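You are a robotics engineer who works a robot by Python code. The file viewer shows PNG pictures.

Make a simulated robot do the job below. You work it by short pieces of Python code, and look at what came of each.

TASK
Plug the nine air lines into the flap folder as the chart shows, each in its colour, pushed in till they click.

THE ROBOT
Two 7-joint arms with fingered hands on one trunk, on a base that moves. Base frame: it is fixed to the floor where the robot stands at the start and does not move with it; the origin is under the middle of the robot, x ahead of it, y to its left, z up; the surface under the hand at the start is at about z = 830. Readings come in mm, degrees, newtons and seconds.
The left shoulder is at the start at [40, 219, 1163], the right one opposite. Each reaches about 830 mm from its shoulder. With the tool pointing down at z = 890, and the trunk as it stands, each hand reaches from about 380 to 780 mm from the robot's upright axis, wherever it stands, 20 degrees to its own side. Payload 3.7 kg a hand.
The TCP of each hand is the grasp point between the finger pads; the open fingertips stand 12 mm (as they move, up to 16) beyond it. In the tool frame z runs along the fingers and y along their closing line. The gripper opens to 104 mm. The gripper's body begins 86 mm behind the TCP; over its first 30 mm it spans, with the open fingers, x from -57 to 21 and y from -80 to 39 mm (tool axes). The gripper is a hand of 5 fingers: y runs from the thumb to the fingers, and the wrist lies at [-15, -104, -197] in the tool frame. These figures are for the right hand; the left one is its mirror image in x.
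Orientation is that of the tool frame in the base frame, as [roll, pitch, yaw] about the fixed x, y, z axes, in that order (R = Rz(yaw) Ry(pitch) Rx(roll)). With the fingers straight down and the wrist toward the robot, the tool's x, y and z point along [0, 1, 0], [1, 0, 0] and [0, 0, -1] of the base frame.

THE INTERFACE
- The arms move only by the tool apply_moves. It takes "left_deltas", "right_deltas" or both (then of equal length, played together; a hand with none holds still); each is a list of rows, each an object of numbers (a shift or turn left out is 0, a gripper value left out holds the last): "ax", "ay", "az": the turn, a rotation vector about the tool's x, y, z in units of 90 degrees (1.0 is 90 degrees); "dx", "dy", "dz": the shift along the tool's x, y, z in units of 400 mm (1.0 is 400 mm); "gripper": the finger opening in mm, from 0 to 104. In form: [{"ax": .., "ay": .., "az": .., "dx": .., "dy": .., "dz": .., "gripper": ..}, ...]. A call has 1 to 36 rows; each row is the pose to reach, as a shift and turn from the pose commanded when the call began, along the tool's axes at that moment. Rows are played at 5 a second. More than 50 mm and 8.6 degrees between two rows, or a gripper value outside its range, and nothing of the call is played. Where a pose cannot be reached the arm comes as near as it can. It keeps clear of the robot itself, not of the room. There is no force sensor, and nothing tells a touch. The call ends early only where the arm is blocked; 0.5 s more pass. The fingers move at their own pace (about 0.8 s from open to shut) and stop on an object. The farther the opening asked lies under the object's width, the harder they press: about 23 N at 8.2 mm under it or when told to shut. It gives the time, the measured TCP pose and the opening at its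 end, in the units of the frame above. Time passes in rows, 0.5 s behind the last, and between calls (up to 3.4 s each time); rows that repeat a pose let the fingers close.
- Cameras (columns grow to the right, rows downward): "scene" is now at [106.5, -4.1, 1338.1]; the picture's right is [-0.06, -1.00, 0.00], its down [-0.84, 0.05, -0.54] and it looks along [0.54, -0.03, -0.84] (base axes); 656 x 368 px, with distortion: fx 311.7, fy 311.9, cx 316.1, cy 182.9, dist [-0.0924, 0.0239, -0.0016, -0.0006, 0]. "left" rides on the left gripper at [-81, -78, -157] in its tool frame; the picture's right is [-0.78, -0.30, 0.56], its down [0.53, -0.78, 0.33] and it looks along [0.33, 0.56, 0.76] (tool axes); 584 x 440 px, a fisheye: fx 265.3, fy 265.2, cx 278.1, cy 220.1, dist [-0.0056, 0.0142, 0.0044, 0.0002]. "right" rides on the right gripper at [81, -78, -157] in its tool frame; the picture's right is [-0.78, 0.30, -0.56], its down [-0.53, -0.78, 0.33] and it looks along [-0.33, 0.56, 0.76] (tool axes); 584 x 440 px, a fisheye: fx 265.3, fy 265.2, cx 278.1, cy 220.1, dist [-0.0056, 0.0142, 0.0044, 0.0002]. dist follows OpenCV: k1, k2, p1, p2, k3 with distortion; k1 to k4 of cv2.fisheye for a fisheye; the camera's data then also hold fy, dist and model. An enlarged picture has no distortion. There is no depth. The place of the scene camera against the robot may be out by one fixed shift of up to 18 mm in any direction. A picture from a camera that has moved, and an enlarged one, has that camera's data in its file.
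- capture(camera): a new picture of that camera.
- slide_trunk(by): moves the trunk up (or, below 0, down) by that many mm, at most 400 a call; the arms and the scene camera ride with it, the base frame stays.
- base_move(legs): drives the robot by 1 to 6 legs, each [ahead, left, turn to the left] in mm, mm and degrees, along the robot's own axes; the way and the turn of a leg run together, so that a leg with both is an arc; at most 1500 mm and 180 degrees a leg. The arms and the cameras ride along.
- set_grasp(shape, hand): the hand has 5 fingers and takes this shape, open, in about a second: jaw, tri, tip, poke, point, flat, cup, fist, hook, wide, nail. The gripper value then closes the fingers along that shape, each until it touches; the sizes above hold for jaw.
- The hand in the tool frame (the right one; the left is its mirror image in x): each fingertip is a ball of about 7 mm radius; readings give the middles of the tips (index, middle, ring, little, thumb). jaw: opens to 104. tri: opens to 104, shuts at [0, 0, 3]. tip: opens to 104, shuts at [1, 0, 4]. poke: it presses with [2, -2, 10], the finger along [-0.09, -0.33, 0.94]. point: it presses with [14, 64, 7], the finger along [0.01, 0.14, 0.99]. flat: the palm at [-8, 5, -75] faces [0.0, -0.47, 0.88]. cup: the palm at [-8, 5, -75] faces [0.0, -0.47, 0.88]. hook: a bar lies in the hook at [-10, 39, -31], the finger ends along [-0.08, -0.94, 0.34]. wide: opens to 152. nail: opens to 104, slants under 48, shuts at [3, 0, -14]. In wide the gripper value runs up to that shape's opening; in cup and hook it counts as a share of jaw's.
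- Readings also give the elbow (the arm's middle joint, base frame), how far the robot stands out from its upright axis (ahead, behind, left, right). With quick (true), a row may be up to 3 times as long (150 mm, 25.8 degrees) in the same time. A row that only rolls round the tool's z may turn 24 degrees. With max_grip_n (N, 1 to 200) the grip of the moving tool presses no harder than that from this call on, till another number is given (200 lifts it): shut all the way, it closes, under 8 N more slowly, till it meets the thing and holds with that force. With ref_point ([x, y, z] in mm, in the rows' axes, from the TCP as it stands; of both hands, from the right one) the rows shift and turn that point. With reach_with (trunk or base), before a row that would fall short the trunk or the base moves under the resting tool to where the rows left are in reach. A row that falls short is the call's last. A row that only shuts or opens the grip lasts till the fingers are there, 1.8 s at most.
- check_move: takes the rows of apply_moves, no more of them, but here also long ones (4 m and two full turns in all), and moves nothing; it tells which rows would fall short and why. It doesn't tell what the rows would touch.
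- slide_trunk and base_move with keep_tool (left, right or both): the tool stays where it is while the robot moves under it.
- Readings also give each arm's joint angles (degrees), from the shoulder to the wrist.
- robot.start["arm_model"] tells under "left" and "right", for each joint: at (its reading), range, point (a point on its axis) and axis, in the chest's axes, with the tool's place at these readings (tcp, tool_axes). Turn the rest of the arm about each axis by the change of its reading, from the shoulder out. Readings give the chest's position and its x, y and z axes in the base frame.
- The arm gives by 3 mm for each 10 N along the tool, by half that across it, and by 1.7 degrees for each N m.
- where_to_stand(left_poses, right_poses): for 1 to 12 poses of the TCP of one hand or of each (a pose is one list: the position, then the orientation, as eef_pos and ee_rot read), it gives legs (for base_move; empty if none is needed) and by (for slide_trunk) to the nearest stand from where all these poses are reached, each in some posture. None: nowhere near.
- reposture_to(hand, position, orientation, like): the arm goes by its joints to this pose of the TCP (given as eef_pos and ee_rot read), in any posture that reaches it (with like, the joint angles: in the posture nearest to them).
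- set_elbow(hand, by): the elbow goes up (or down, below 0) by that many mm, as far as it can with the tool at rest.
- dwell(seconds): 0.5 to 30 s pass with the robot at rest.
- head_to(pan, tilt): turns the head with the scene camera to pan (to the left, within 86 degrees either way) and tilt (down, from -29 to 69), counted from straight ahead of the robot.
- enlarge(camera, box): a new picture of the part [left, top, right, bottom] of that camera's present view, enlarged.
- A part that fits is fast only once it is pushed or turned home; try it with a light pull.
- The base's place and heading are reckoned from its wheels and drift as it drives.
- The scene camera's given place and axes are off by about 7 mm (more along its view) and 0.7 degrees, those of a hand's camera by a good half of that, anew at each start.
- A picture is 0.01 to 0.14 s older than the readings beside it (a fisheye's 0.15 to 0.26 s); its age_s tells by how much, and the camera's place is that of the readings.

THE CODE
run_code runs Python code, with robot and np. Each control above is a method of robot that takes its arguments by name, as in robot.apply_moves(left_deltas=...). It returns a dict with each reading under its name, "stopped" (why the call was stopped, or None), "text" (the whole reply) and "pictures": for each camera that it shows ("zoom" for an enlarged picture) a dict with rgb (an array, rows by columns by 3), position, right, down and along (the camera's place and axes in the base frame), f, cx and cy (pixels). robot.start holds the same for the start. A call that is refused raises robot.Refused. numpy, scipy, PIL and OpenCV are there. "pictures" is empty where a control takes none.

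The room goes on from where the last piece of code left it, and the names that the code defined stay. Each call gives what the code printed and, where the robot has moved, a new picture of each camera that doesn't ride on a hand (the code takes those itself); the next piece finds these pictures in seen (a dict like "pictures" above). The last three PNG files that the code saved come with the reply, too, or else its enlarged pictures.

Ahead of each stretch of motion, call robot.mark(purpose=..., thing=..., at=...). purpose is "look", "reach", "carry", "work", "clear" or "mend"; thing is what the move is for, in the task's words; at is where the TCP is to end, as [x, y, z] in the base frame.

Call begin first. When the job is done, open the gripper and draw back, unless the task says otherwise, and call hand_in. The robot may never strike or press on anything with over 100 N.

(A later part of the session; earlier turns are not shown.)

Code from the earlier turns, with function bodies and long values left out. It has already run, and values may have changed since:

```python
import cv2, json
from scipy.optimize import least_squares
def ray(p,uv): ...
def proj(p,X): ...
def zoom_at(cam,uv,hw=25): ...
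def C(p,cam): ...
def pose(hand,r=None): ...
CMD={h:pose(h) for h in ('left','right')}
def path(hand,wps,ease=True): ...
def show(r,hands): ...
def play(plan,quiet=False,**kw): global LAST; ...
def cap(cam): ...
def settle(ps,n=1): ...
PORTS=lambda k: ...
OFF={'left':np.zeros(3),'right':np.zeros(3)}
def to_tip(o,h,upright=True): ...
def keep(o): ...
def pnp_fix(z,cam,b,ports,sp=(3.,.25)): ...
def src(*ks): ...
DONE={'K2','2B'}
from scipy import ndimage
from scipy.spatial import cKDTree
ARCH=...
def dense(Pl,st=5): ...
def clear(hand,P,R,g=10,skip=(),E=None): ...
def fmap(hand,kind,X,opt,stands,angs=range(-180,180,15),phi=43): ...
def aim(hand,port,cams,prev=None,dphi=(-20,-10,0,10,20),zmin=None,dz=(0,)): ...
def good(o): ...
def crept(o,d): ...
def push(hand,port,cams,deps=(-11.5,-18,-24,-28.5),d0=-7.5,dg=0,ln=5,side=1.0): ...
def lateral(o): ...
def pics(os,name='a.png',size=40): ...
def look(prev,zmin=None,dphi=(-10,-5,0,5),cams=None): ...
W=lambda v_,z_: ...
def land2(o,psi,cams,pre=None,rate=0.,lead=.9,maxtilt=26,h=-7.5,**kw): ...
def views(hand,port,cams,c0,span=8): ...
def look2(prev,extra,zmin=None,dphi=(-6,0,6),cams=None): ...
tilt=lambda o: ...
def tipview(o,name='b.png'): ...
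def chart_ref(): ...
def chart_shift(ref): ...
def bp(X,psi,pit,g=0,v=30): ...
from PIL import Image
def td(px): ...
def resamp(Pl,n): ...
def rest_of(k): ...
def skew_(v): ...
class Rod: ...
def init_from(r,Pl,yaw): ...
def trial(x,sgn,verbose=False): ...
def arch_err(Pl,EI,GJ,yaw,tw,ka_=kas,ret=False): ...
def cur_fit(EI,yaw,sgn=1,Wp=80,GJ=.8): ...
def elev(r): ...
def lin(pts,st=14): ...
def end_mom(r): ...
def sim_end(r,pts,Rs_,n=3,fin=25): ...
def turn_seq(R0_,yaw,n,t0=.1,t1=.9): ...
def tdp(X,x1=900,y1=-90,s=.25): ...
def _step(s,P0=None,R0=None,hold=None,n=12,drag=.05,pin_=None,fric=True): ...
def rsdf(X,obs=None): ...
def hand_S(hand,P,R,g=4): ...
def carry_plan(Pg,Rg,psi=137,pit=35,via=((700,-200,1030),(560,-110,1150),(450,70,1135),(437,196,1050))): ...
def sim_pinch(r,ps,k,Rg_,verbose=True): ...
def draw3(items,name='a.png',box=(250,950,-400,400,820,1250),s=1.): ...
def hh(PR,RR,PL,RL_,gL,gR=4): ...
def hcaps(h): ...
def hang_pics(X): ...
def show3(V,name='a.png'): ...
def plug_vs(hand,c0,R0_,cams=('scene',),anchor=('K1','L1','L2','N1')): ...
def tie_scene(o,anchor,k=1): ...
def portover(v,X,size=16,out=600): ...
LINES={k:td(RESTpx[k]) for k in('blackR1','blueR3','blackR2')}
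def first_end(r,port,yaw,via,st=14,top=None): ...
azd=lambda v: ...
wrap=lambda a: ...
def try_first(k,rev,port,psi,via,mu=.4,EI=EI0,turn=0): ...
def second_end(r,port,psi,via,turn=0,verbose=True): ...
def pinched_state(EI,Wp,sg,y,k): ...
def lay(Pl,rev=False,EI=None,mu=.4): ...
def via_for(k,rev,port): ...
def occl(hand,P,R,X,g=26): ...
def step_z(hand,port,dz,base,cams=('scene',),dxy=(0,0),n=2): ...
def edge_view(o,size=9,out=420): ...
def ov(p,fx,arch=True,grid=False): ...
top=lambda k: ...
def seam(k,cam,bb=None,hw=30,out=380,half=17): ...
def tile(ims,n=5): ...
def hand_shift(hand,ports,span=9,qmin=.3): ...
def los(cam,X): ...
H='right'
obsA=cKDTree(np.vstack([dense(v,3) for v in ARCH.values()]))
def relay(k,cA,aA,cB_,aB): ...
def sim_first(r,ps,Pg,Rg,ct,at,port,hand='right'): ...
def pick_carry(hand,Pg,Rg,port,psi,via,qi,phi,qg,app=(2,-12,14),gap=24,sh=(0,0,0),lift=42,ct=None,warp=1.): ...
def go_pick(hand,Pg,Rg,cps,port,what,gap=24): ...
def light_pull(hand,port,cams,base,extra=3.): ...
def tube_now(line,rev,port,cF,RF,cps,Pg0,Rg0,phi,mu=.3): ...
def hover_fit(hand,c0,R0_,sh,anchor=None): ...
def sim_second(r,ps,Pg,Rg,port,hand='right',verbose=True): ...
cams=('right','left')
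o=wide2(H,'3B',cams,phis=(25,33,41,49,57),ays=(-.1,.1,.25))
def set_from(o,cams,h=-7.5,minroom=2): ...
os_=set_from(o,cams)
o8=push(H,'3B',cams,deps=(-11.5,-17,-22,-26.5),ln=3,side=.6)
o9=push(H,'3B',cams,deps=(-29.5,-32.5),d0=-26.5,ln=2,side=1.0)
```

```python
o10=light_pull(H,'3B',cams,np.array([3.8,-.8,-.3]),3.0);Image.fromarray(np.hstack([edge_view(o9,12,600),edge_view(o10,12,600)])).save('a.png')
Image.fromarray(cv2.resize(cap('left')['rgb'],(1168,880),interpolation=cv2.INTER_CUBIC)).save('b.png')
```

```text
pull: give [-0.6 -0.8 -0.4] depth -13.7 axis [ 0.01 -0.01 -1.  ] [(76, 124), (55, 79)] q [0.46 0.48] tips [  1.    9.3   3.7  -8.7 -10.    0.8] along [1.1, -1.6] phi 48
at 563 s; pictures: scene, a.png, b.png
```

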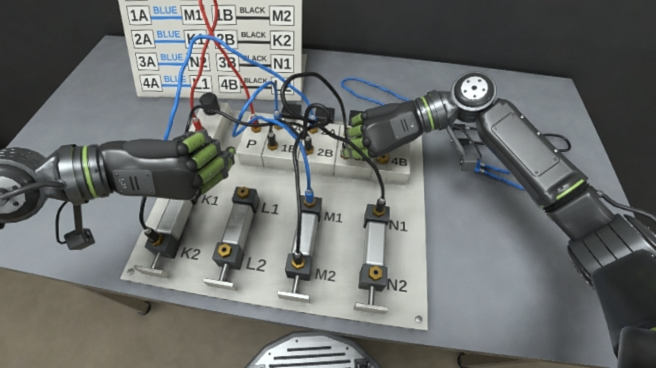

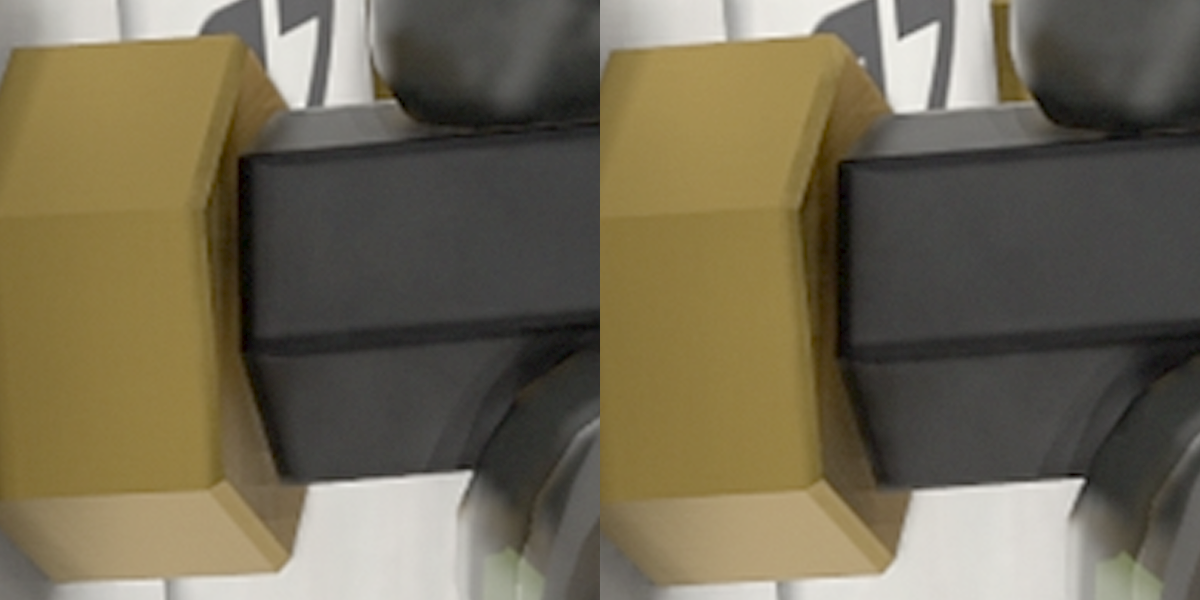

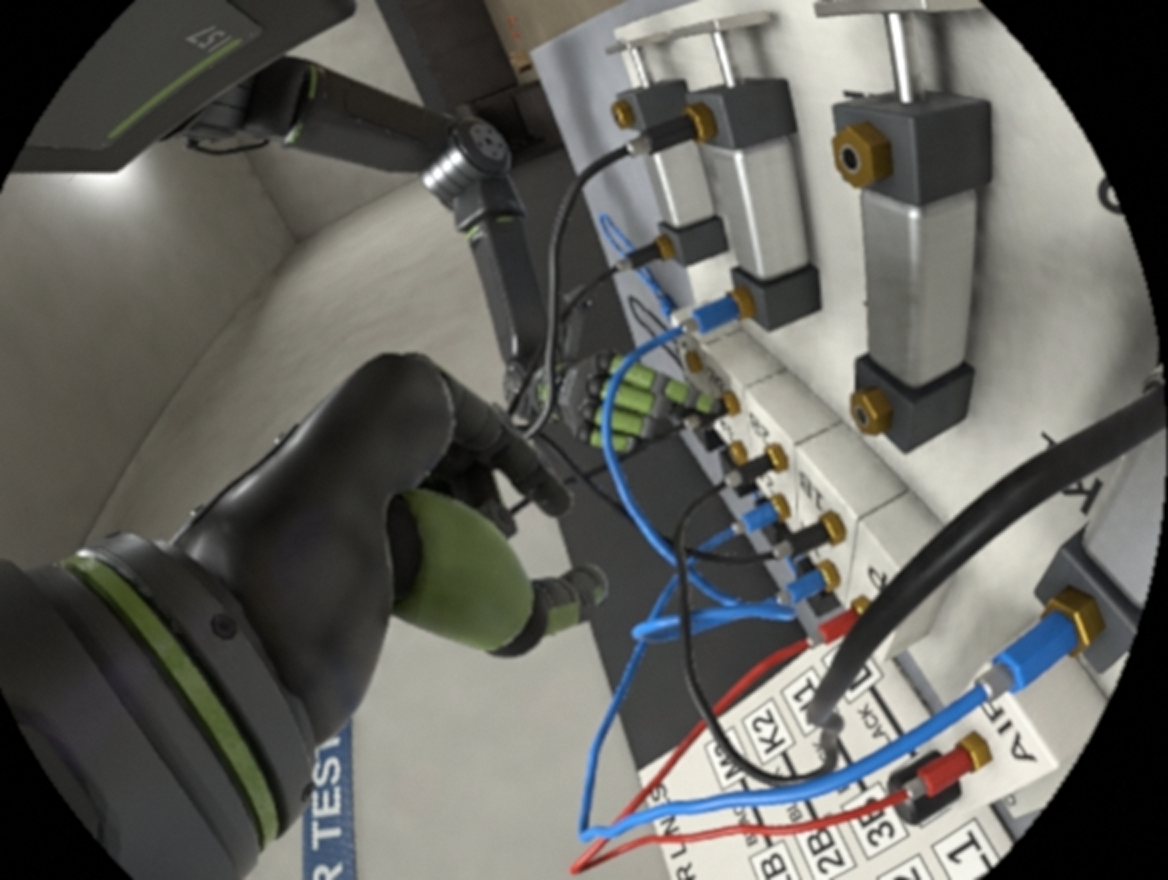

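```python
b=cap('scene');l=cap('left');r_=cap('right')
Image.fromarray(b['rgb']).resize((1968,1104),Image.LANCZOS).save('a.png')
Image.fromarray(np.hstack([l['rgb'],r_['rgb']])).resize((1752,660),Image.LANCZOS).save('b.png')
print(CMD['right'][0],CMD['left'][0],LINES.keys(),ARCH.keys(),DONE)
import time
```

```text
[ 477.77 -120.67  897.9 ] [ 400.   80. 1020.] dict_keys(['blackR1', 'blueR3', 'blackR2', 'blueR2', 'blueR1']) dict_keys(['2B', '1B', '1A', 'P', '2A']) {'2A', 'K2', '1B', 'P', '1A', 'N1', '2B', 'AIR', 'M2', 'M1', 'K1'}
at 563 s; pictures: a.png, b.png
```

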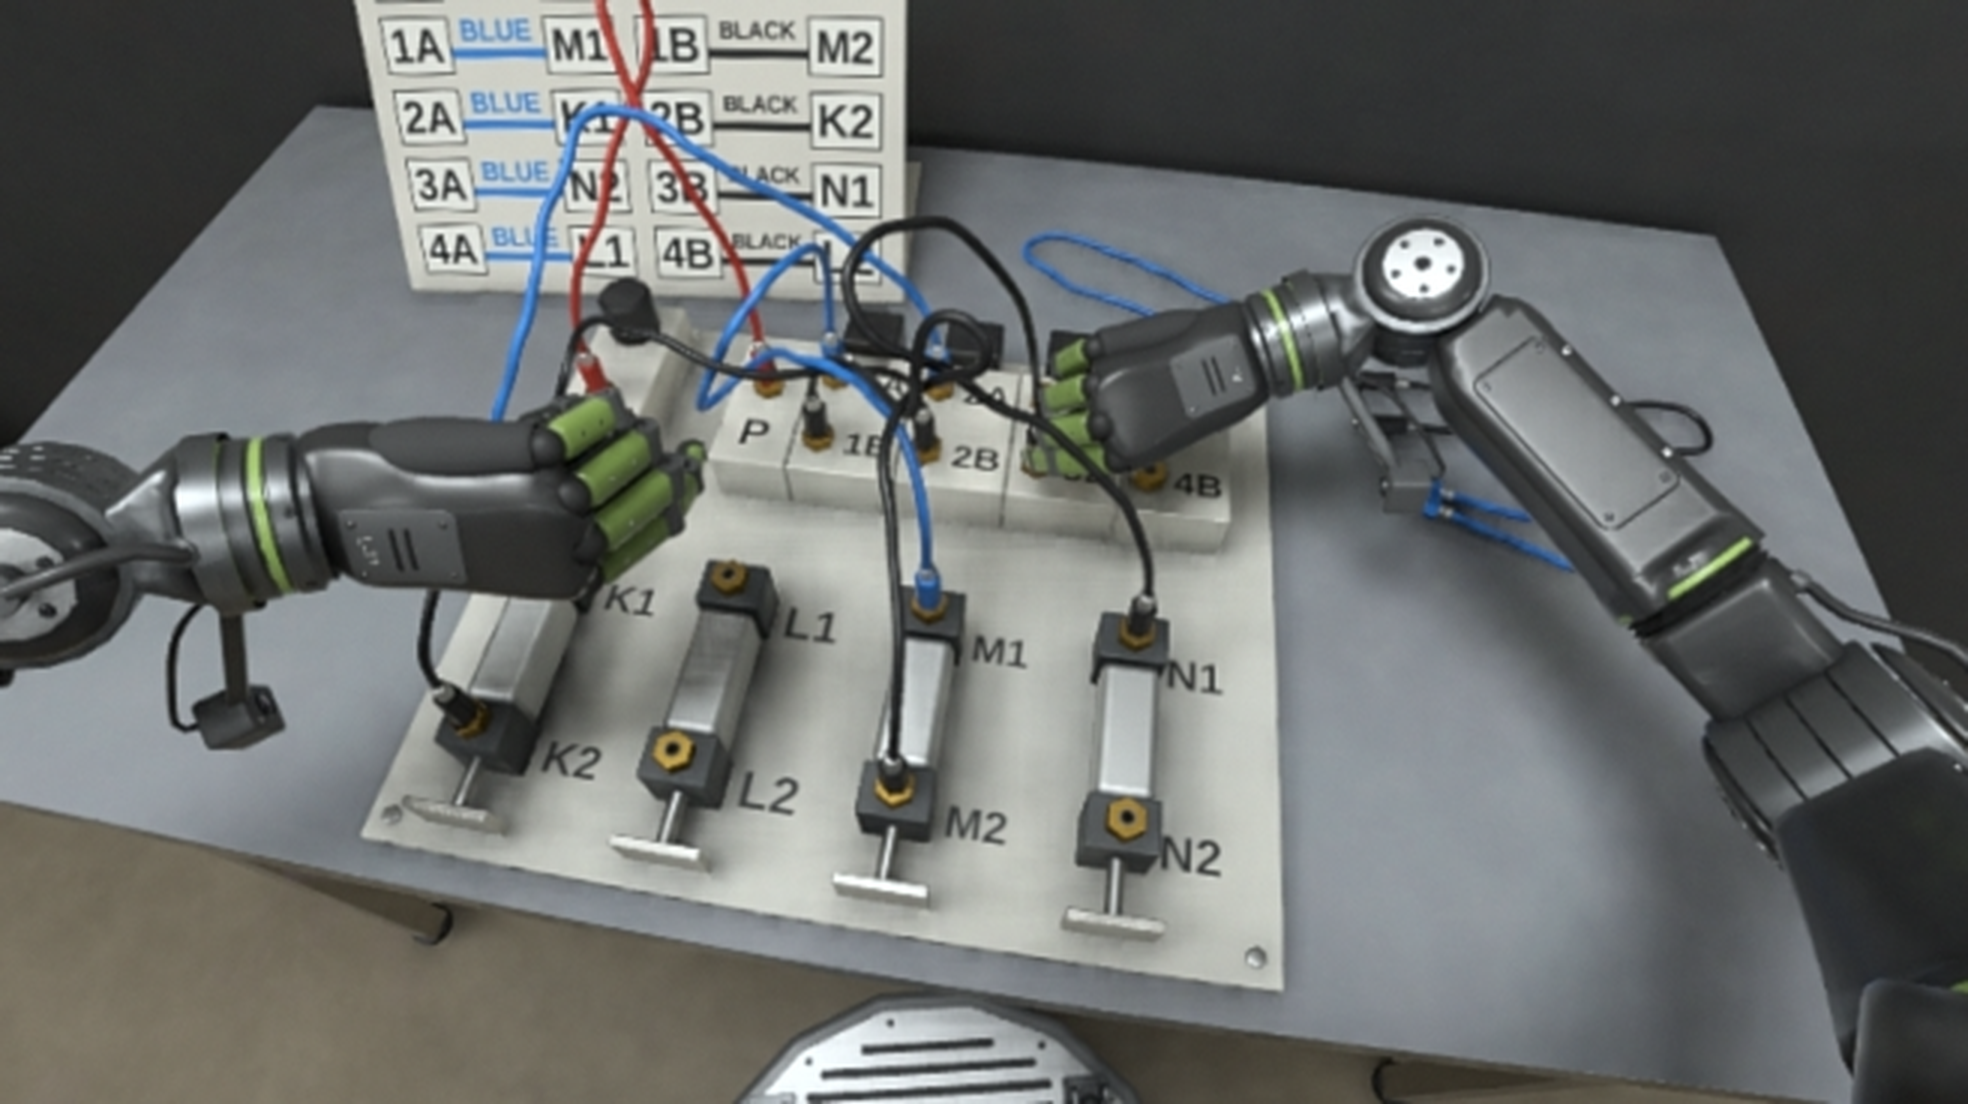

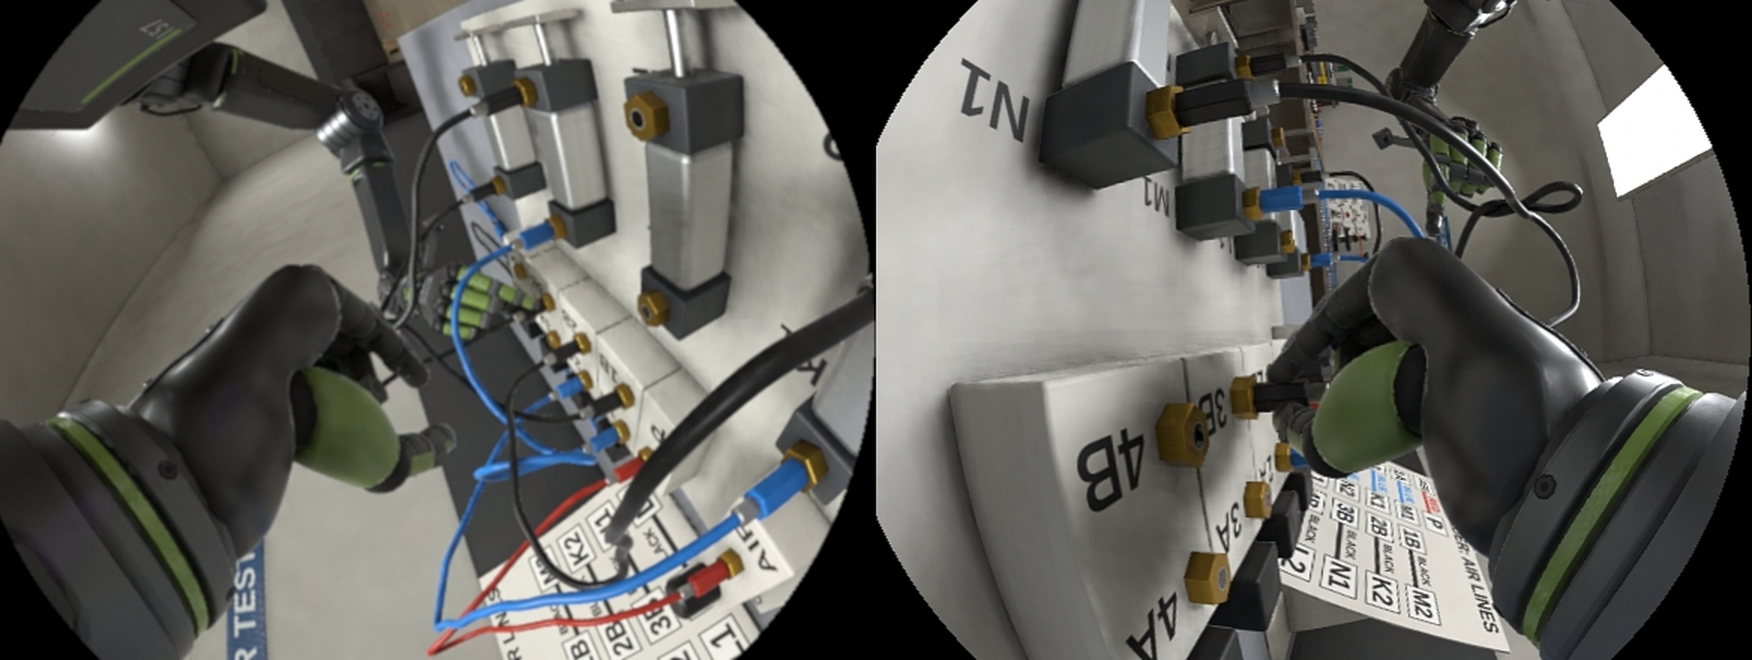

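```python
for k in ('blueR2','blueR3','blackR1'):
    print(k,np.linalg.norm(np.diff(LINES[k],axis=0),axis=1).sum().round(),LINES[k][::max(1,len(LINES[k])//10)].round().astype(int).tolist())
for k,v in ARCH.items(): print(k,len(dense(v,1)),dense(v,60).round().astype(int).tolist())
print(type(obsA),np.shape(obsA))
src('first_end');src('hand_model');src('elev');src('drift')
ps_=pnp_fix(zoom_at('scene',(330,130),100),'scene',b,('L1','L2','N2','4B'))
print(ps_['rgb'].shape)
```

```text
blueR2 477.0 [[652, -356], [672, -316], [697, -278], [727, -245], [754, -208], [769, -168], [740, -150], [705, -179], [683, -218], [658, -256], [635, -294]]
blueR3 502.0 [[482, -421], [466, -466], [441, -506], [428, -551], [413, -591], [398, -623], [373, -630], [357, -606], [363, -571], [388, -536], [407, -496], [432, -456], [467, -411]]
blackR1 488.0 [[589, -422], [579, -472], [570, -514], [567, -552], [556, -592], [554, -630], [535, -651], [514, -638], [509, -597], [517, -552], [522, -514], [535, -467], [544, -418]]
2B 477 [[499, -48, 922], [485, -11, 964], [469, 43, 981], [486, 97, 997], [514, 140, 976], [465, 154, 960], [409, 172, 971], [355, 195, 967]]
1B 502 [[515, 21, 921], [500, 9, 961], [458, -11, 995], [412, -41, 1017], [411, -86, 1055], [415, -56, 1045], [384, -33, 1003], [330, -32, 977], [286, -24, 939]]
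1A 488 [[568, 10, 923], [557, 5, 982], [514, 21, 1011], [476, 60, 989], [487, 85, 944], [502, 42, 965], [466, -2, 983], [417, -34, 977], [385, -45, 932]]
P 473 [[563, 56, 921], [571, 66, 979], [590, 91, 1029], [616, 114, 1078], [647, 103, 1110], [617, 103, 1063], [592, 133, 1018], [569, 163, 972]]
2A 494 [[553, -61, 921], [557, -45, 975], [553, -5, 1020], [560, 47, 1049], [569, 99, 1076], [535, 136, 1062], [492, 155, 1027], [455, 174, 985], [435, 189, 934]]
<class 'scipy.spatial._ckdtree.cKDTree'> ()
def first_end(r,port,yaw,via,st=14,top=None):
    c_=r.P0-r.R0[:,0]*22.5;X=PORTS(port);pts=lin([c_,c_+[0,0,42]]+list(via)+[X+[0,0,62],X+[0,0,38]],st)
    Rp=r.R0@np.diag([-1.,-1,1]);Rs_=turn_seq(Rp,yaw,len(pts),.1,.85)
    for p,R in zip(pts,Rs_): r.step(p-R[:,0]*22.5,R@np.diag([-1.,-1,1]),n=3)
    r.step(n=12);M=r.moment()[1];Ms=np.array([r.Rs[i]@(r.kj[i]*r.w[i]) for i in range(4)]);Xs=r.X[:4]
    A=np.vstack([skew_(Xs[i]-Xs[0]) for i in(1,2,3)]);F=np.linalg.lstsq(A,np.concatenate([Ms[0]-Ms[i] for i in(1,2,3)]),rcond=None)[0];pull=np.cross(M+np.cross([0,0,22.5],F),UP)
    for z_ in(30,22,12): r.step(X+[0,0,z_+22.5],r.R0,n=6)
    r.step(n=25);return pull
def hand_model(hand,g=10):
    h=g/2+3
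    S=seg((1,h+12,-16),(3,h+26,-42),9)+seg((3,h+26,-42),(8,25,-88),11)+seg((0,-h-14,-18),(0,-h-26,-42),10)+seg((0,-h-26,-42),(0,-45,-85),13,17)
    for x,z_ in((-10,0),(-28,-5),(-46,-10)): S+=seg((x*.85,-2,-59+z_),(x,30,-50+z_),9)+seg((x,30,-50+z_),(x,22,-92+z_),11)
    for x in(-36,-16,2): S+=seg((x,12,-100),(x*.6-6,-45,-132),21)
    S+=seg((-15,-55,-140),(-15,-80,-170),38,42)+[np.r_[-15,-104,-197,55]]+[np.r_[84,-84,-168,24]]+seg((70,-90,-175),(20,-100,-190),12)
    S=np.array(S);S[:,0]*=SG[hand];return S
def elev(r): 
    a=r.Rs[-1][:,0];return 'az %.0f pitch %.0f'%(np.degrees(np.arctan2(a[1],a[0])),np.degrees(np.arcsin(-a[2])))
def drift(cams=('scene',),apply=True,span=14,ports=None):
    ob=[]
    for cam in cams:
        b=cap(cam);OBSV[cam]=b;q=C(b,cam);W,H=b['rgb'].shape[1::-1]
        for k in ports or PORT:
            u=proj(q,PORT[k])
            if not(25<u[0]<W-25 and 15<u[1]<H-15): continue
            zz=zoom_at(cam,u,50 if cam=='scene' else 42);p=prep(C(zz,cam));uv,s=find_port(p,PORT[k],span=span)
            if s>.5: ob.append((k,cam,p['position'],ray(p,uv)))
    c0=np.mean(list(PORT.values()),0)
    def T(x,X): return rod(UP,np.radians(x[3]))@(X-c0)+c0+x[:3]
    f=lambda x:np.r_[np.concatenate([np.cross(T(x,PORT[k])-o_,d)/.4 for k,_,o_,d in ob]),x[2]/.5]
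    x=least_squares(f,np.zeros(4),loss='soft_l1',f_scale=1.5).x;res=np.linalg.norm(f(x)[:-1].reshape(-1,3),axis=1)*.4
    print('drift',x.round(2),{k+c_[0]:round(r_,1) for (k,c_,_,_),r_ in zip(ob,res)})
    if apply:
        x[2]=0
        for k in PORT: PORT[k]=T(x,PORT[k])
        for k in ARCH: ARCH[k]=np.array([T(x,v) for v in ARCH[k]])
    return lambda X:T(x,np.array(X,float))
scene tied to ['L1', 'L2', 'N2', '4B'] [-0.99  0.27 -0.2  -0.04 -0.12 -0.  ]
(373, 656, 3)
at 563 s; pictures: 2072_zoom.png, 2073_zoom.png, 2074_zoom.png
```

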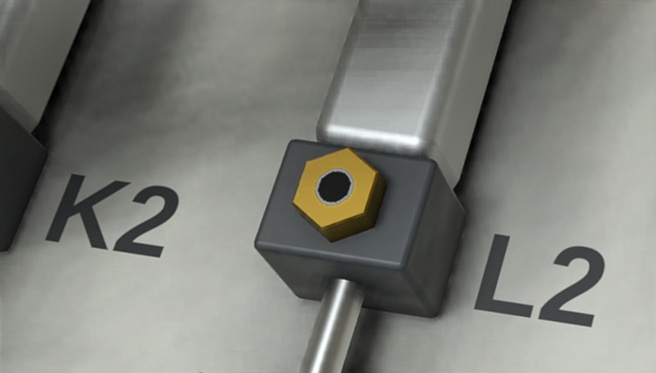

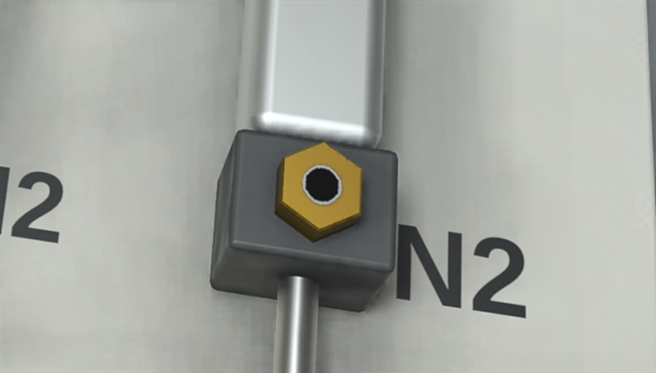

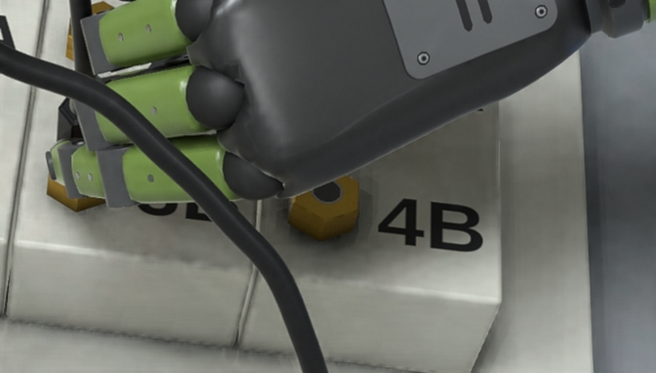

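```python
pS=C(b,'scene');pR=C(r_,'right')
us=np.array([(1145,595),(1145,545),(1112,482),(1060,432),(1000,405),(950,375),(880,338),(848,285),(865,240),(920,220),(970,240),(1015,295),(1035,360),(1035,405)])/3
ur=np.array([(1282,92),(1350,100),(1430,122),(1490,170),(1530,215),(1570,260),(1575,305),(1552,325)],float);ur[:,0]-=876;ur/=1.5
def fit_tube(A,B,p,u,others=(),L=490,n=30,z0=None):
    U=dense(np.c_[np.array(u,float),np.zeros(len(u))],1)[:,:2];U=U[np.linspace(0,len(U)-1,n).astype(int)][1:-1];D=ray(p,U);o=p['position']
    t=np.linspace(0,1,n)[1:-1];z=A[2]+(z0 or 130)*np.sin(np.pi*t)**.7;s0=(z-o[2])/D[:,2]
    def X_(s): return np.vstack([A,o+s[:,None]*D,B])
    def f(s):
        X=X_(s);Y=np.vstack([A-[0,0,15],X,B-[0,0,15]]);d=np.diff(Y,axis=0);l=np.linalg.norm(d,axis=1);T=d/l[:,None];k=np.diff(T,axis=0)/np.sqrt((l[1:]+l[:-1])/2)[:,None]
        out=[k.ravel()*25,[(l[1:-1].sum()-L)/6]]
        for q,v in others:
            W=proj(q,dense(X,2));out.append(cKDTree(W).query(v)[0]/1.5)
        return np.concatenate(out)
    r=least_squares(f,s0);X=ndimage.gaussian_filter1d(dense(X_(r.x),3),1.5,axis=0,mode='nearest');print('len',len(dense(X,1)),'cost %.1f'%r.cost,dense(X,45).round().astype(int).tolist());return X
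for z0 in(100,150,200): T3=fit_tube(top('N1'),top('3B'),pS,us,[(pR,ur)],z0=z0)
```

```text
len 478 cost 48.3 [[358, -162, 922], [370, -150, 964], [386, -127, 998], [398, -92, 1024], [405, -55, 1048], [412, -23, 1078], [444, -35, 1094], [465, -67, 1072], [478, -89, 1035], [486, -104, 994], [486, -114, 950]]
len 478 cost 48.5 [[358, -162, 922], [370, -150, 964], [386, -127, 998], [398, -92, 1024], [405, -55, 1048], [411, -23, 1078], [444, -35, 1094], [465, -67, 1073], [477, -89, 1036], [485, -104, 994], [485, -114, 950]]
len 478 cost 48.3 [[358, -162, 922], [370, -150, 964], [386, -127, 998], [398, -92, 1024], [405, -55, 1049], [412, -23, 1079], [444, -35, 1094], [465, -67, 1072], [478, -89, 1035], [485, -104, 994], [486, -114, 950]]
at 563 s; pictures: none, as the robot has not moved
```

```python
ARCH['3B']=T3
print(obsA.data.shape, obsA.data[:3])
def mk_obs(): 
    return cKDTree(np.vstack([dense(v,4) for v in ARCH.values()]+[PORTS(k)+np.array([[0,0,z_] for z_ in range(0,37,4)]) for k in DONE|{'3B'}]))
obsA=mk_obs()
t0=time.time()
RS={}
for k,rev,port,psi,via in [('blueR3',1,'N2',90,[(380,-290,930)]),('blueR3',0,'N2',90,[(380,-290,930)]),('blueR3',1,'3A',80,[(500,-270,950)]),('blueR3',0,'3A',80,[(500,-270,950)])]:
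    for mu in(.2,.35): RS[k,rev,port,mu]=try_first(k,rev,port,psi,[np.array(v,float) for v in via],mu=mu)
print(time.time()-t0)
cols=[(255,0,0),(0,150,0),(0,0,255),(200,0,200)]
draw3([(r.X,cols[i//2],1+i%2) for i,r in enumerate(RS.values())]+[(np.c_[LINES[k],np.full(len(LINES[k]),830)],(0,0,0),1) for k in('blueR2','blueR3','blackR1')],box=(150,850,-700,300,820,1200),s=1.1)
```

```text
(813, 3) [[499.12 -47.65 922.33]
 [498.65 -46.5  925.06]
 [498.29 -45.58 927.9 ]]
blueR3  1 N2  psi   90 yaw  217 mu 0.2 | hinge  26 side  33 | far plug [ 314 -208  825] az -45 pitch -0 apex [125 -22 855]
blueR3  1 N2  psi   90 yaw  217 mu 0.3 | hinge  35 side  27 | far plug [ 350 -199  835] az -43 pitch -6 apex [159 -13 840]
blueR3  0 N2  psi   90 yaw  188 mu 0.2 | hinge   3 side -47 | far plug [ 240 -252  827] az -145 pitch 2 apex [ 455 -106  883]
blueR3  0 N2  psi   90 yaw  188 mu 0.3 | hinge   7 side -46 | far plug [ 263 -250  827] az -141 pitch 3 apex [455 -81 898]
blueR3  1 3A  psi   80 yaw  207 mu 0.2 | hinge  24 side  30 | far plug [ 634 -169  833] az -38 pitch -1 apex [425  -6 861]
blueR3  1 3A  psi   80 yaw  207 mu 0.3 | hinge  24 side  16 | far plug [ 592 -234  835] az -67 pitch 5 apex [496  11 877]
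blueR3  0 3A  psi   80 yaw  178 mu 0.2 | hinge   4 side -46 | far plug [ 499 -262  829] az -139 pitch 4 apex [ 726 -124  854]
blueR3  0 3A  psi   80 yaw  178 mu 0.3 | hinge  -2 side -47 | far plug [ 493 -277  828] az -149 pitch 4 apex [ 729 -154  857]
2.808354616165161
at 563 s; pictures: a.png
```

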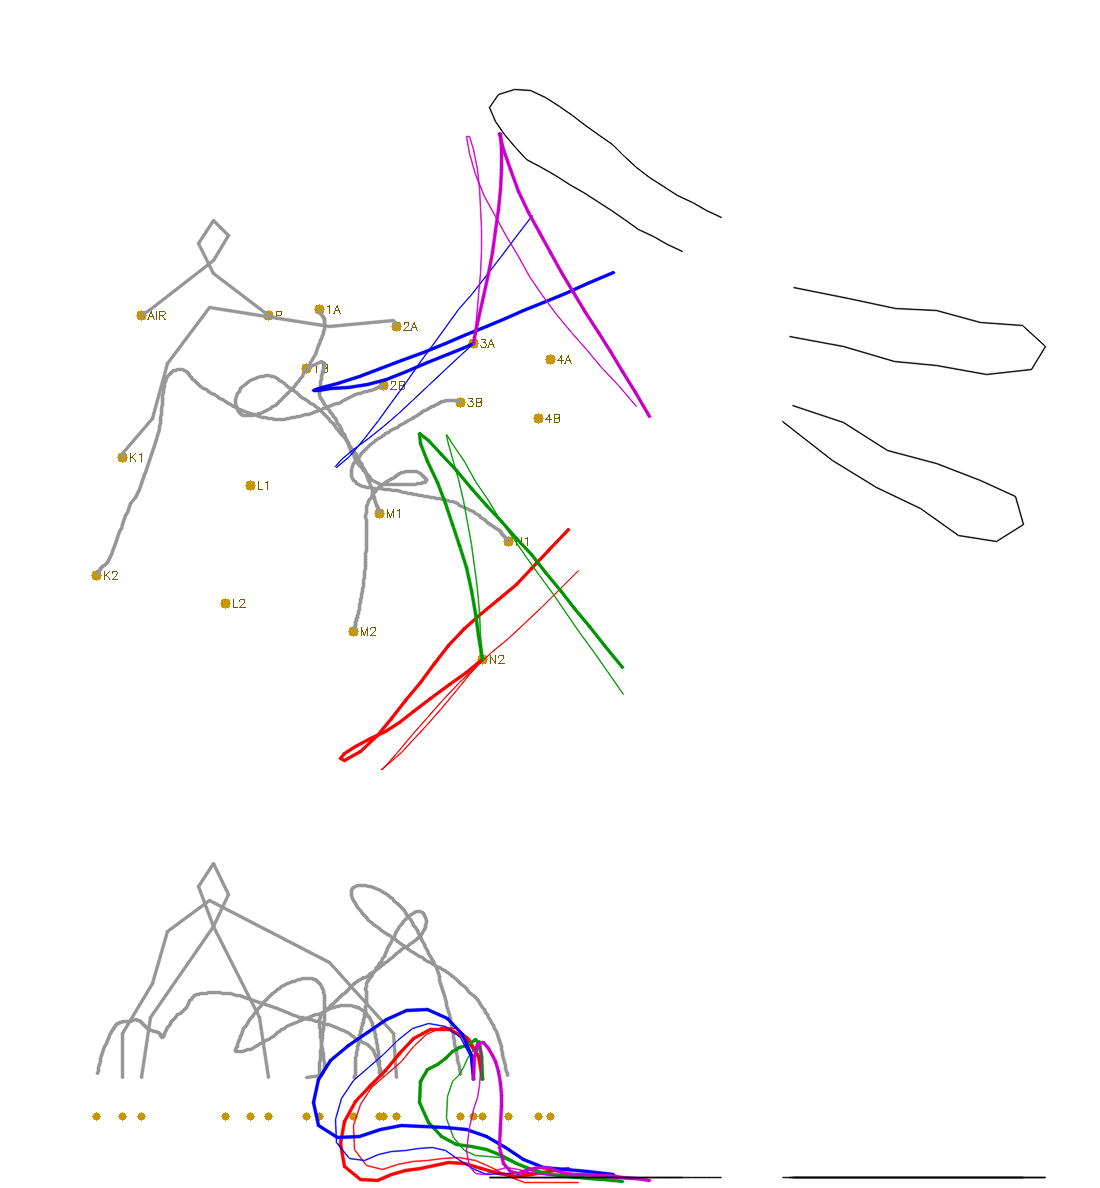

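```python
t0=time.time()
fmap(H,'pick',(500,-300,830),1,[(0,-20,0),(100,0,0),(110,0,25),(120,30,15),(80,-150,0),(60,-250,0),(80,-150,20),(60,-250,30),(30,-400,40),(100,0,-20),(-100,-20,0)],phi=43)
fmap(H,'pick',(500,-300,830),1,[(0,-20,0),(100,0,0),(110,0,25),(120,30,15),(80,-150,0),(60,-250,0)],phi=30)
print(time.time()-t0)
```

```text
right pick [ 500 -300  830] A
                 -180 -165 -150 -135 -120 -105  -90  -75  -60  -45  -30  -15    0   15   30   45   60   75   90  105  120  135  150  165
(0, -20, 0)         0    0    0    0    0    0    0    0    4    4    4    6    3    2    4    5    7   15   19   18   19   26    0    0
(100, 0, 0)         9    5    2    2    2    2    4    2    2    2    2    2    1    1    4    5    9   20   10   13   16   14   16   13
(110, 0, 25)       14   14   14   13   11    3    2    2    0    0    0    0    0    0    0    0   19   30   34   37   40   24   23   19
(120, 30, 15)      12   12    8   10    6    4    4    2    2    0    0    0    0    0    0   12   20   34   37   25   24   22   17   16
(80, -150, 0)      16   10    3    0    0    0    0    2    2    4    4    2    4    2    1    3    4    5    8   11    8   12   12   16
(60, -250, 0)      19    0    0    0    0    0    0    0    0    0    0    2    4    4    5    1    3    5    6    8    7    8   13   16
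(80, -150, 20)     15   14   14   10    6    6    6    2    4    4    2    2    0    0    0    0    0    7   12   21   18   15   15   17
(60, -250, 30)     15   15   15   12    8    6    4    4    2    2    2    4    0    0    0    0    0    0    6   12   15   11   15   15
(30, -400, 40)     16   16   16   10    3    0    0    0    0    2    4    4    2    2    2    4    1    3    4    5   10   14   14   16
(100, 0, -20)       0    0    0    0    0    0    0    2    4    4    4    6    2    2    4    5    7   11    8   10   15   22   21    0
(-100, -20, 0)      0    0    0    0    0    0    0    0    0    4    6    7    4    4    4    6   12   19   21   41    0    0    0    0
hard                4   -7  -21  -23  -16  -17  -14  -14  -10   -2    2   11   11   11   11   11   11   11   11   11   11   11   11   11
plugs              99   99   99   99   99   94   51   22   22   30   21   -9   -4   31   74   99   99   99   99   99   99   99   99   99
arch               99   99   99   99   90   75   46   15  -27  -36   -9  -39  -10   33   78   99   99   99   99   99   99   99   99   99
arch len            0    0    0    0    0    0    0    0   90   95   70   99   60    0    0    0    0    0    0    0    0    0    0    0
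right pick [ 500 -300  830] A
                 -180 -165 -150 -135 -120 -105  -90  -75  -60  -45  -30  -15    0   15   30   45   60   75   90  105  120  135  150  165
(0, -20, 0)         0    0    0    0    0    0    2    4    4    6    5    5    5    7    5    6    9   13   16   16   21   24   30   26
(100, 0, 0)        17   16   12    8    6    6    6    4    4    4    4    4    2    3    4    5    7   18   23   17   18   18   19   20
(110, 0, 25)       28   21   13   11   12    8    5    2    2    2    0    0    0    0    0    0    0   34   34   41   42   47   35   28
(120, 30, 15)      16   18   13   11   10    5    4    4    4    2    2    0    0    0    0    0   27   41   40   43   35   30   28   22
(80, -150, 0)      17   15   12    8    6    4    4    4    6    6    6    4    6    3    5    4    5    5    8   11    6    9   13   13
(60, -250, 0)      16   17   14    5    0    0    0    0    0    2    4    6    6    7    4    7    5    6    8   11   13    8   13   14
hard               11   -5  -13  -13  -13  -13   -9   -2    7    9   11   16   16   16   16   16   16   16   16   16   16   16   16   16
plugs              99   99   99   99   99   99   93   67   57   62   60   34   26   39   67   99   99   99   99   99   99   99   99   99
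arch               99   99   99   99   88   78   75   44    6  -15    0   -6    0   27   63   99   99   99   99   99   99   99   99   99
arch len            0    0    0    0    0    0    0    0    0   75    0   45    0    0    0    0    0    0    0    0    0    0    0    0
9.41002106666565
at 563 s; pictures: none, as the robot has not moved
```

```python
DONE.add('3B')
ST=[(0,-20,0),(100,0,0),(110,0,25),(120,30,15),(80,-150,20),(-100,-20,0)]
for k in('3A','4A','4B','N2'):
    fmap(H,'ins',PORTS(k)+[0,0,8],1,ST,angs=range(-30,150,10),phi=45)
DONE.discard('3B')
```

```text
right ins [ 538. -131.  893.] A
                  -30  -20  -10    0   10   20   30   40   50   60   70   80   90  100  110  120  130  140
(0, -20, 0)         7    7    8   10   14   14   14   14   16   19   15    7    0    0    0    0    0    0
(100, 0, 0)         6    5    6    8    9   12   11   11   13   14   14   13    9    5    3    0    0    0
(110, 0, 25)        0    0    0    0    0    0   29   26   25   23   23   22   18   14   10    6    9    6
(120, 30, 15)       0    0    0    0    0   25   22   21   20   17   16   15   12    6    8    6    4    0
(80, -150, 20)      7    6    0    5    6    8   10   12   13   11   13   14   14   11    9    5    3    0
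(-100, -20, 0)     11   12   13   15   15   17   26   34   38    0    0    0    0    0    0    0    0    0
hard               24   24   25   25   25   25   26   26   26   25   24   23   23   23   23   23   23   24
plugs              10   17   19   13    7    1   -2   -1    3    9   15   21   25   30   34   38   43   47
arch              -16  -15  -17   -9   -9  -11   -8   -3    4   11   15   20   26   32   37   43   47   51
arch len           85   55   60   70   70   50   35   20    0    0    0    0    0    0    0    0    0    0
right ins [ 523. -201.  893.] A
                  -30  -20  -10    0   10   20   30   40   50   60   70   80   90  100  110  120  130  140
(0, -20, 0)         6    7    9   11   12   13   14   14   18   17   12    5    0    0    0    0    0    0
(100, 0, 0)         0    0   12   13   17   15   16   15   16   15   16    9    5    4    3    0    0    0
(110, 0, 25)        0    0    0    0    0   40   37   39   39   35   25   22   17   14   14   13   13   11
(120, 30, 15)       0    0    0    0   31   30   27   24   25   22   21   17   12    9    6   10    8    5
(80, -150, 20)      0    0    0    0    0   15   16   16   14   16   15   16   15   11    6    4    2    4
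(-100, -20, 0)     11   13   14   15   14   17   24   28   27    0    0    0    0    0    0    0    0    0
hard               24   24   24   25   25   25   26   26   26   25   24   23   23   23   23   23   24   24
plugs              23   24   26   30   36   44   52   59   64   68   73   77   81   85   89   88   85   81
arch               18   25   30   34   40   48   56   62   67   72   78   82   86   90   94   93   90   86
arch len            0    0    0    0    0    0    0    0    0    0    0    0    0    0    0    0    0    0
right ins [ 469. -189.  893.] A
                  -30  -20  -10    0   10   20   30   40   50   60   70   80   90  100  110  120  130  140
(0, -20, 0)         6    5    7   11   12   13   11   13   14   14   14    9    5    2    0    0    0    0
(100, 0, 0)         0    0    0    0    0   15   14   15   15   15   16   10    8    5    3    3    4    2
(110, 0, 25)        0    0    0    0    0    0    0   37   38   39   33   28   22   18   17   17   14   10
(120, 30, 15)       0    0    0    0    0    0   41   35   27   25   21   21   20   13   13   10    7    4
(80, -150, 20)      0    0    0    0    0    0    0   17   14   15   14   12   11   12   11    6    4    3
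(-100, -20, 0)      6    8   10   14   15   14   14   18   23   17    7    0    0    0    0    0    0    0
hard               24   24   25   25   26   26   27   27   28   28   28   27   27   26   26   26   26   26
plugs              20   27   35   40   40   42   46   49   53   58   65   71   68   64   60   56   52   47
arch                0    5    6   13   21   30   39   47   53   59   62   66   71   69   65   61   57   52
arch len            5    0    0    0    0    0    0    0    0    0    0    0    0    0    0    0    0    0
right ins [ 250. -139.  893.] A
                  -30  -20  -10    0   10   20   30   40   50   60   70   80   90  100  110  120  130  140
(0, -20, 0)         0    0    0    0    0    0    0    0    0   12   12   11   11   10   10    8    5    4
(100, 0, 0)         0    0    0    0    0    0    0    0    0    0    0    0    0    0    9    9    7    7
(110, 0, 25)        0    0    0    0    0    0    0    0    0    0    0    0    0    0    0    0    0    0
(120, 30, 15)       0    0    0    0    0    0    0    0    0    0    0    0    0    0    0    0    0    0
(80, -150, 20)      0    0    0    0    0    0    0    0    0    0    0    0    0    0    0   11   11   12
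(-100, -20, 0)      0    0    0    0    0    0   14   13   11   12   11   13   13    8    5    4    6    6
hard               25   25   25   26   26   26   26   27   27   27   27   26   26   26   26   27   27   26
plugs              62   68   76   84   91   96   92   88   84   78   70   63   56   48   41   36   33   34
arch               67   73   81   88   93   99   97   93   88   82   74   67   60   52   42   28   14    0
arch len            0    0    0    0    0    0    0    0    0    0    0    0    0    0    0    0    0   15
at 563 s; pictures: none, as the robot has not moved
```

```python
RS={}
for k,rev,port,psis,via in [('blueR2',1,'3A',(80,100,120),[(600,-230,950)]),('blueR3',0,'3A',(100,120),[(500,-270,950)]),('blueR3',0,'4A',(0,20,40,110),[(500,-300,930)]),('blueR2',1,'4A',(0,20,40,80),[(580,-270,930)]),('blackR1',0,'4B',(0,20,40,80,110),[(530,-300,930)])]:
    for psi in psis:
        for mu in(.2,.35): RS[k,rev,port,psi,mu]=try_first(k,rev,port,psi,[np.array(v,float) for v in via],mu=mu)
```

```text
blueR2  1 3A  psi   80 yaw   17 mu 0.2 | hinge  22 side -39 | far plug [ 620 -272  832] az -98 pitch 11 apex [692 -34 894]
blueR2  1 3A  psi   80 yaw   17 mu 0.3 | hinge  19 side -42 | far plug [ 634 -287  828] az -94 pitch 9 apex [696 -46 887]
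blueR2  1 3A  psi  100 yaw   37 mu 0.2 | hinge  18 side -40 | far plug [ 647 -248  832] az -85 pitch 11 apex [662   1 892]
blueR2  1 3A  psi  100 yaw   37 mu 0.3 | hinge  12 side -44 | far plug [ 652 -270  828] az -87 pitch 9 apex [679 -22 885]
blueR2  1 3A  psi  120 yaw   57 mu 0.2 | hinge  12 side -42 | far plug [ 630 -227  831] az -84 pitch 13 apex [636  22 895]
blueR2  1 3A  psi  120 yaw   57 mu 0.3 | hinge   7 side -44 | far plug [ 645 -244  832] az -82 pitch 10 apex [651   6 886]
blueR3  0 3A  psi  100 yaw  198 mu 0.2 | hinge   0 side -46 | far plug [ 504 -244  826] az -137 pitch 4 apex [723 -92 854]
blueR3  0 3A  psi  100 yaw  198 mu 0.3 | hinge  -2 side -46 | far plug [ 514 -271  829] az -129 pitch 4 apex [ 718 -101  849]
blueR3  0 3A  psi  120 yaw  218 mu 0.2 | hinge   7 side -44 | far plug [ 518 -230  824] az -115 pitch 3 apex [670  -9 849]
blueR3  0 3A  psi  120 yaw  218 mu 0.3 | hinge   7 side -42 | far plug [ 536 -241  832] az -110 pitch 2 apex [655   0 847]
blueR3  0 4A  psi    0 yaw   98 mu 0.2 | hinge  19 side -43 | far plug [ 460 -209  827] az 132 pitch -4 apex [ 634 -386  903]
blueR3  0 4A  psi    0 yaw   98 mu 0.3 | hinge  29 side -37 | far plug [ 440 -250  826] az 160 pitch -1 apex [ 676 -345  893]
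blueR3  0 4A  psi   20 yaw  118 mu 0.2 | hinge  19 side -42 | far plug [ 434 -246  826] az 164 pitch -1 apex [ 679 -332  876]
blueR3  0 4A  psi   20 yaw  118 mu 0.3 | hinge  23 side -41 | far plug [ 451 -254  826] az 167 pitch -1 apex [ 699 -314  889]
blueR3  0 4A  psi   40 yaw  138 mu 0.2 | hinge  15 side -44 | far plug [ 445 -254  826] az 172 pitch -1 apex [ 703 -297  874]
blueR3  0 4A  psi   40 yaw  138 mu 0.3 | hinge  18 side -43 | far plug [ 461 -273  826] az -179 pitch -1 apex [ 719 -273  885]
blueR3  0 4A  psi  110 yaw  208 mu 0.2 | hinge  17 side -42 | far plug [ 508 -263  829] az -122 pitch 5 apex [658 -48 879]
blueR3  0 4A  psi  110 yaw  208 mu 0.3 | hinge  10 side -43 | far plug [ 505 -270  829] az -127 pitch 5 apex [683 -76 876]
blueR2  1 4A  psi    0 yaw  -62 mu 0.2 | hinge  40 side -22 | far plug [ 464 -340  828] az -154 pitch 8 apex [ 698 -265  900]
blueR2  1 4A  psi    0 yaw  -62 mu 0.3 | hinge  44 side -11 | far plug [ 530 -371  828] az -128 pitch 8 apex [ 711 -206  901]
blueR2  1 4A  psi   20 yaw  -42 mu 0.2 | hinge  39 side -23 | far plug [ 513 -353  828] az -134 pitch 8 apex [ 709 -204  899]
blueR2  1 4A  psi   20 yaw  -42 mu 0.3 | hinge  43 side -15 | far plug [ 565 -360  828] az -116 pitch 8 apex [ 706 -160  901]
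blueR2  1 4A  psi   40 yaw  -22 mu 0.2 | hinge  37 side -25 | far plug [ 555 -347  828] az -118 pitch 8 apex [ 702 -150  899]
blueR2  1 4A  psi   40 yaw  -22 mu 0.3 | hinge  41 side -19 | far plug [ 591 -343  828] az -105 pitch 8 apex [ 691 -118  901]
blueR2  1 4A  psi   80 yaw   17 mu 0.2 | hinge  32 side -31 | far plug [ 602 -309  828] az -95 pitch 8 apex [654 -69 899]
blueR2  1 4A  psi   80 yaw   17 mu 0.3 | hinge  33 side -30 | far plug [ 616 -306  828] az -89 pitch 8 apex [647 -62 899]
blackR1 0 4B  psi    0 yaw   96 mu 0.2 | hinge  41 side -26 | far plug [ 396 -294  827] az -171 pitch 4 apex [ 648 -270  882]
blackR1 0 4B  psi    0 yaw   96 mu 0.3 | hinge  47 side -15 | far plug [ 447 -323  827] az -148 pitch 4 apex [ 666 -199  888]
blackR1 0 4B  psi   20 yaw  116 mu 0.2 | hinge  41 side -27 | far plug [ 449 -327  827] az -144 pitch 4 apex [ 665 -193  883]
blackR1 0 4B  psi   20 yaw  116 mu 0.3 | hinge  45 side -21 | far plug [ 480 -338  827] az -132 pitch 5 apex [ 663 -161  885]
blackR1 0 4B  psi   40 yaw  136 mu 0.2 | hinge  36 side -34 | far plug [ 476 -335  827] az -133 pitch 6 apex [ 664 -163  884]
blackR1 0 4B  psi   40 yaw  136 mu 0.3 | hinge  40 side -31 | far plug [ 504 -340  827] az -124 pitch 5 apex [ 659 -138  885]
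blackR1 0 4B  psi   80 yaw  176 mu 0.2 | hinge  29 side -37 | far plug [ 516 -297  829] az -111 pitch 11 apex [627 -69 895]
blackR1 0 4B  psi   80 yaw  176 mu 0.3 | hinge  29 side -37 | far plug [ 538 -304  829] az -104 pitch 11 apex [627 -68 899]
blackR1 0 4B  psi  110 yaw  206 mu 0.2 | hinge  24 side -34 | far plug [ 558 -268  832] az -87 pitch 16 apex [552 -15 903]
blackR1 0 4B  psi  110 yaw  206 mu 0.3 | hinge  22 side -34 | far plug [ 562 -275  831] az -86 pitch 16 apex [556 -21 902]
at 563 s; pictures: none, as the robot has not moved
```

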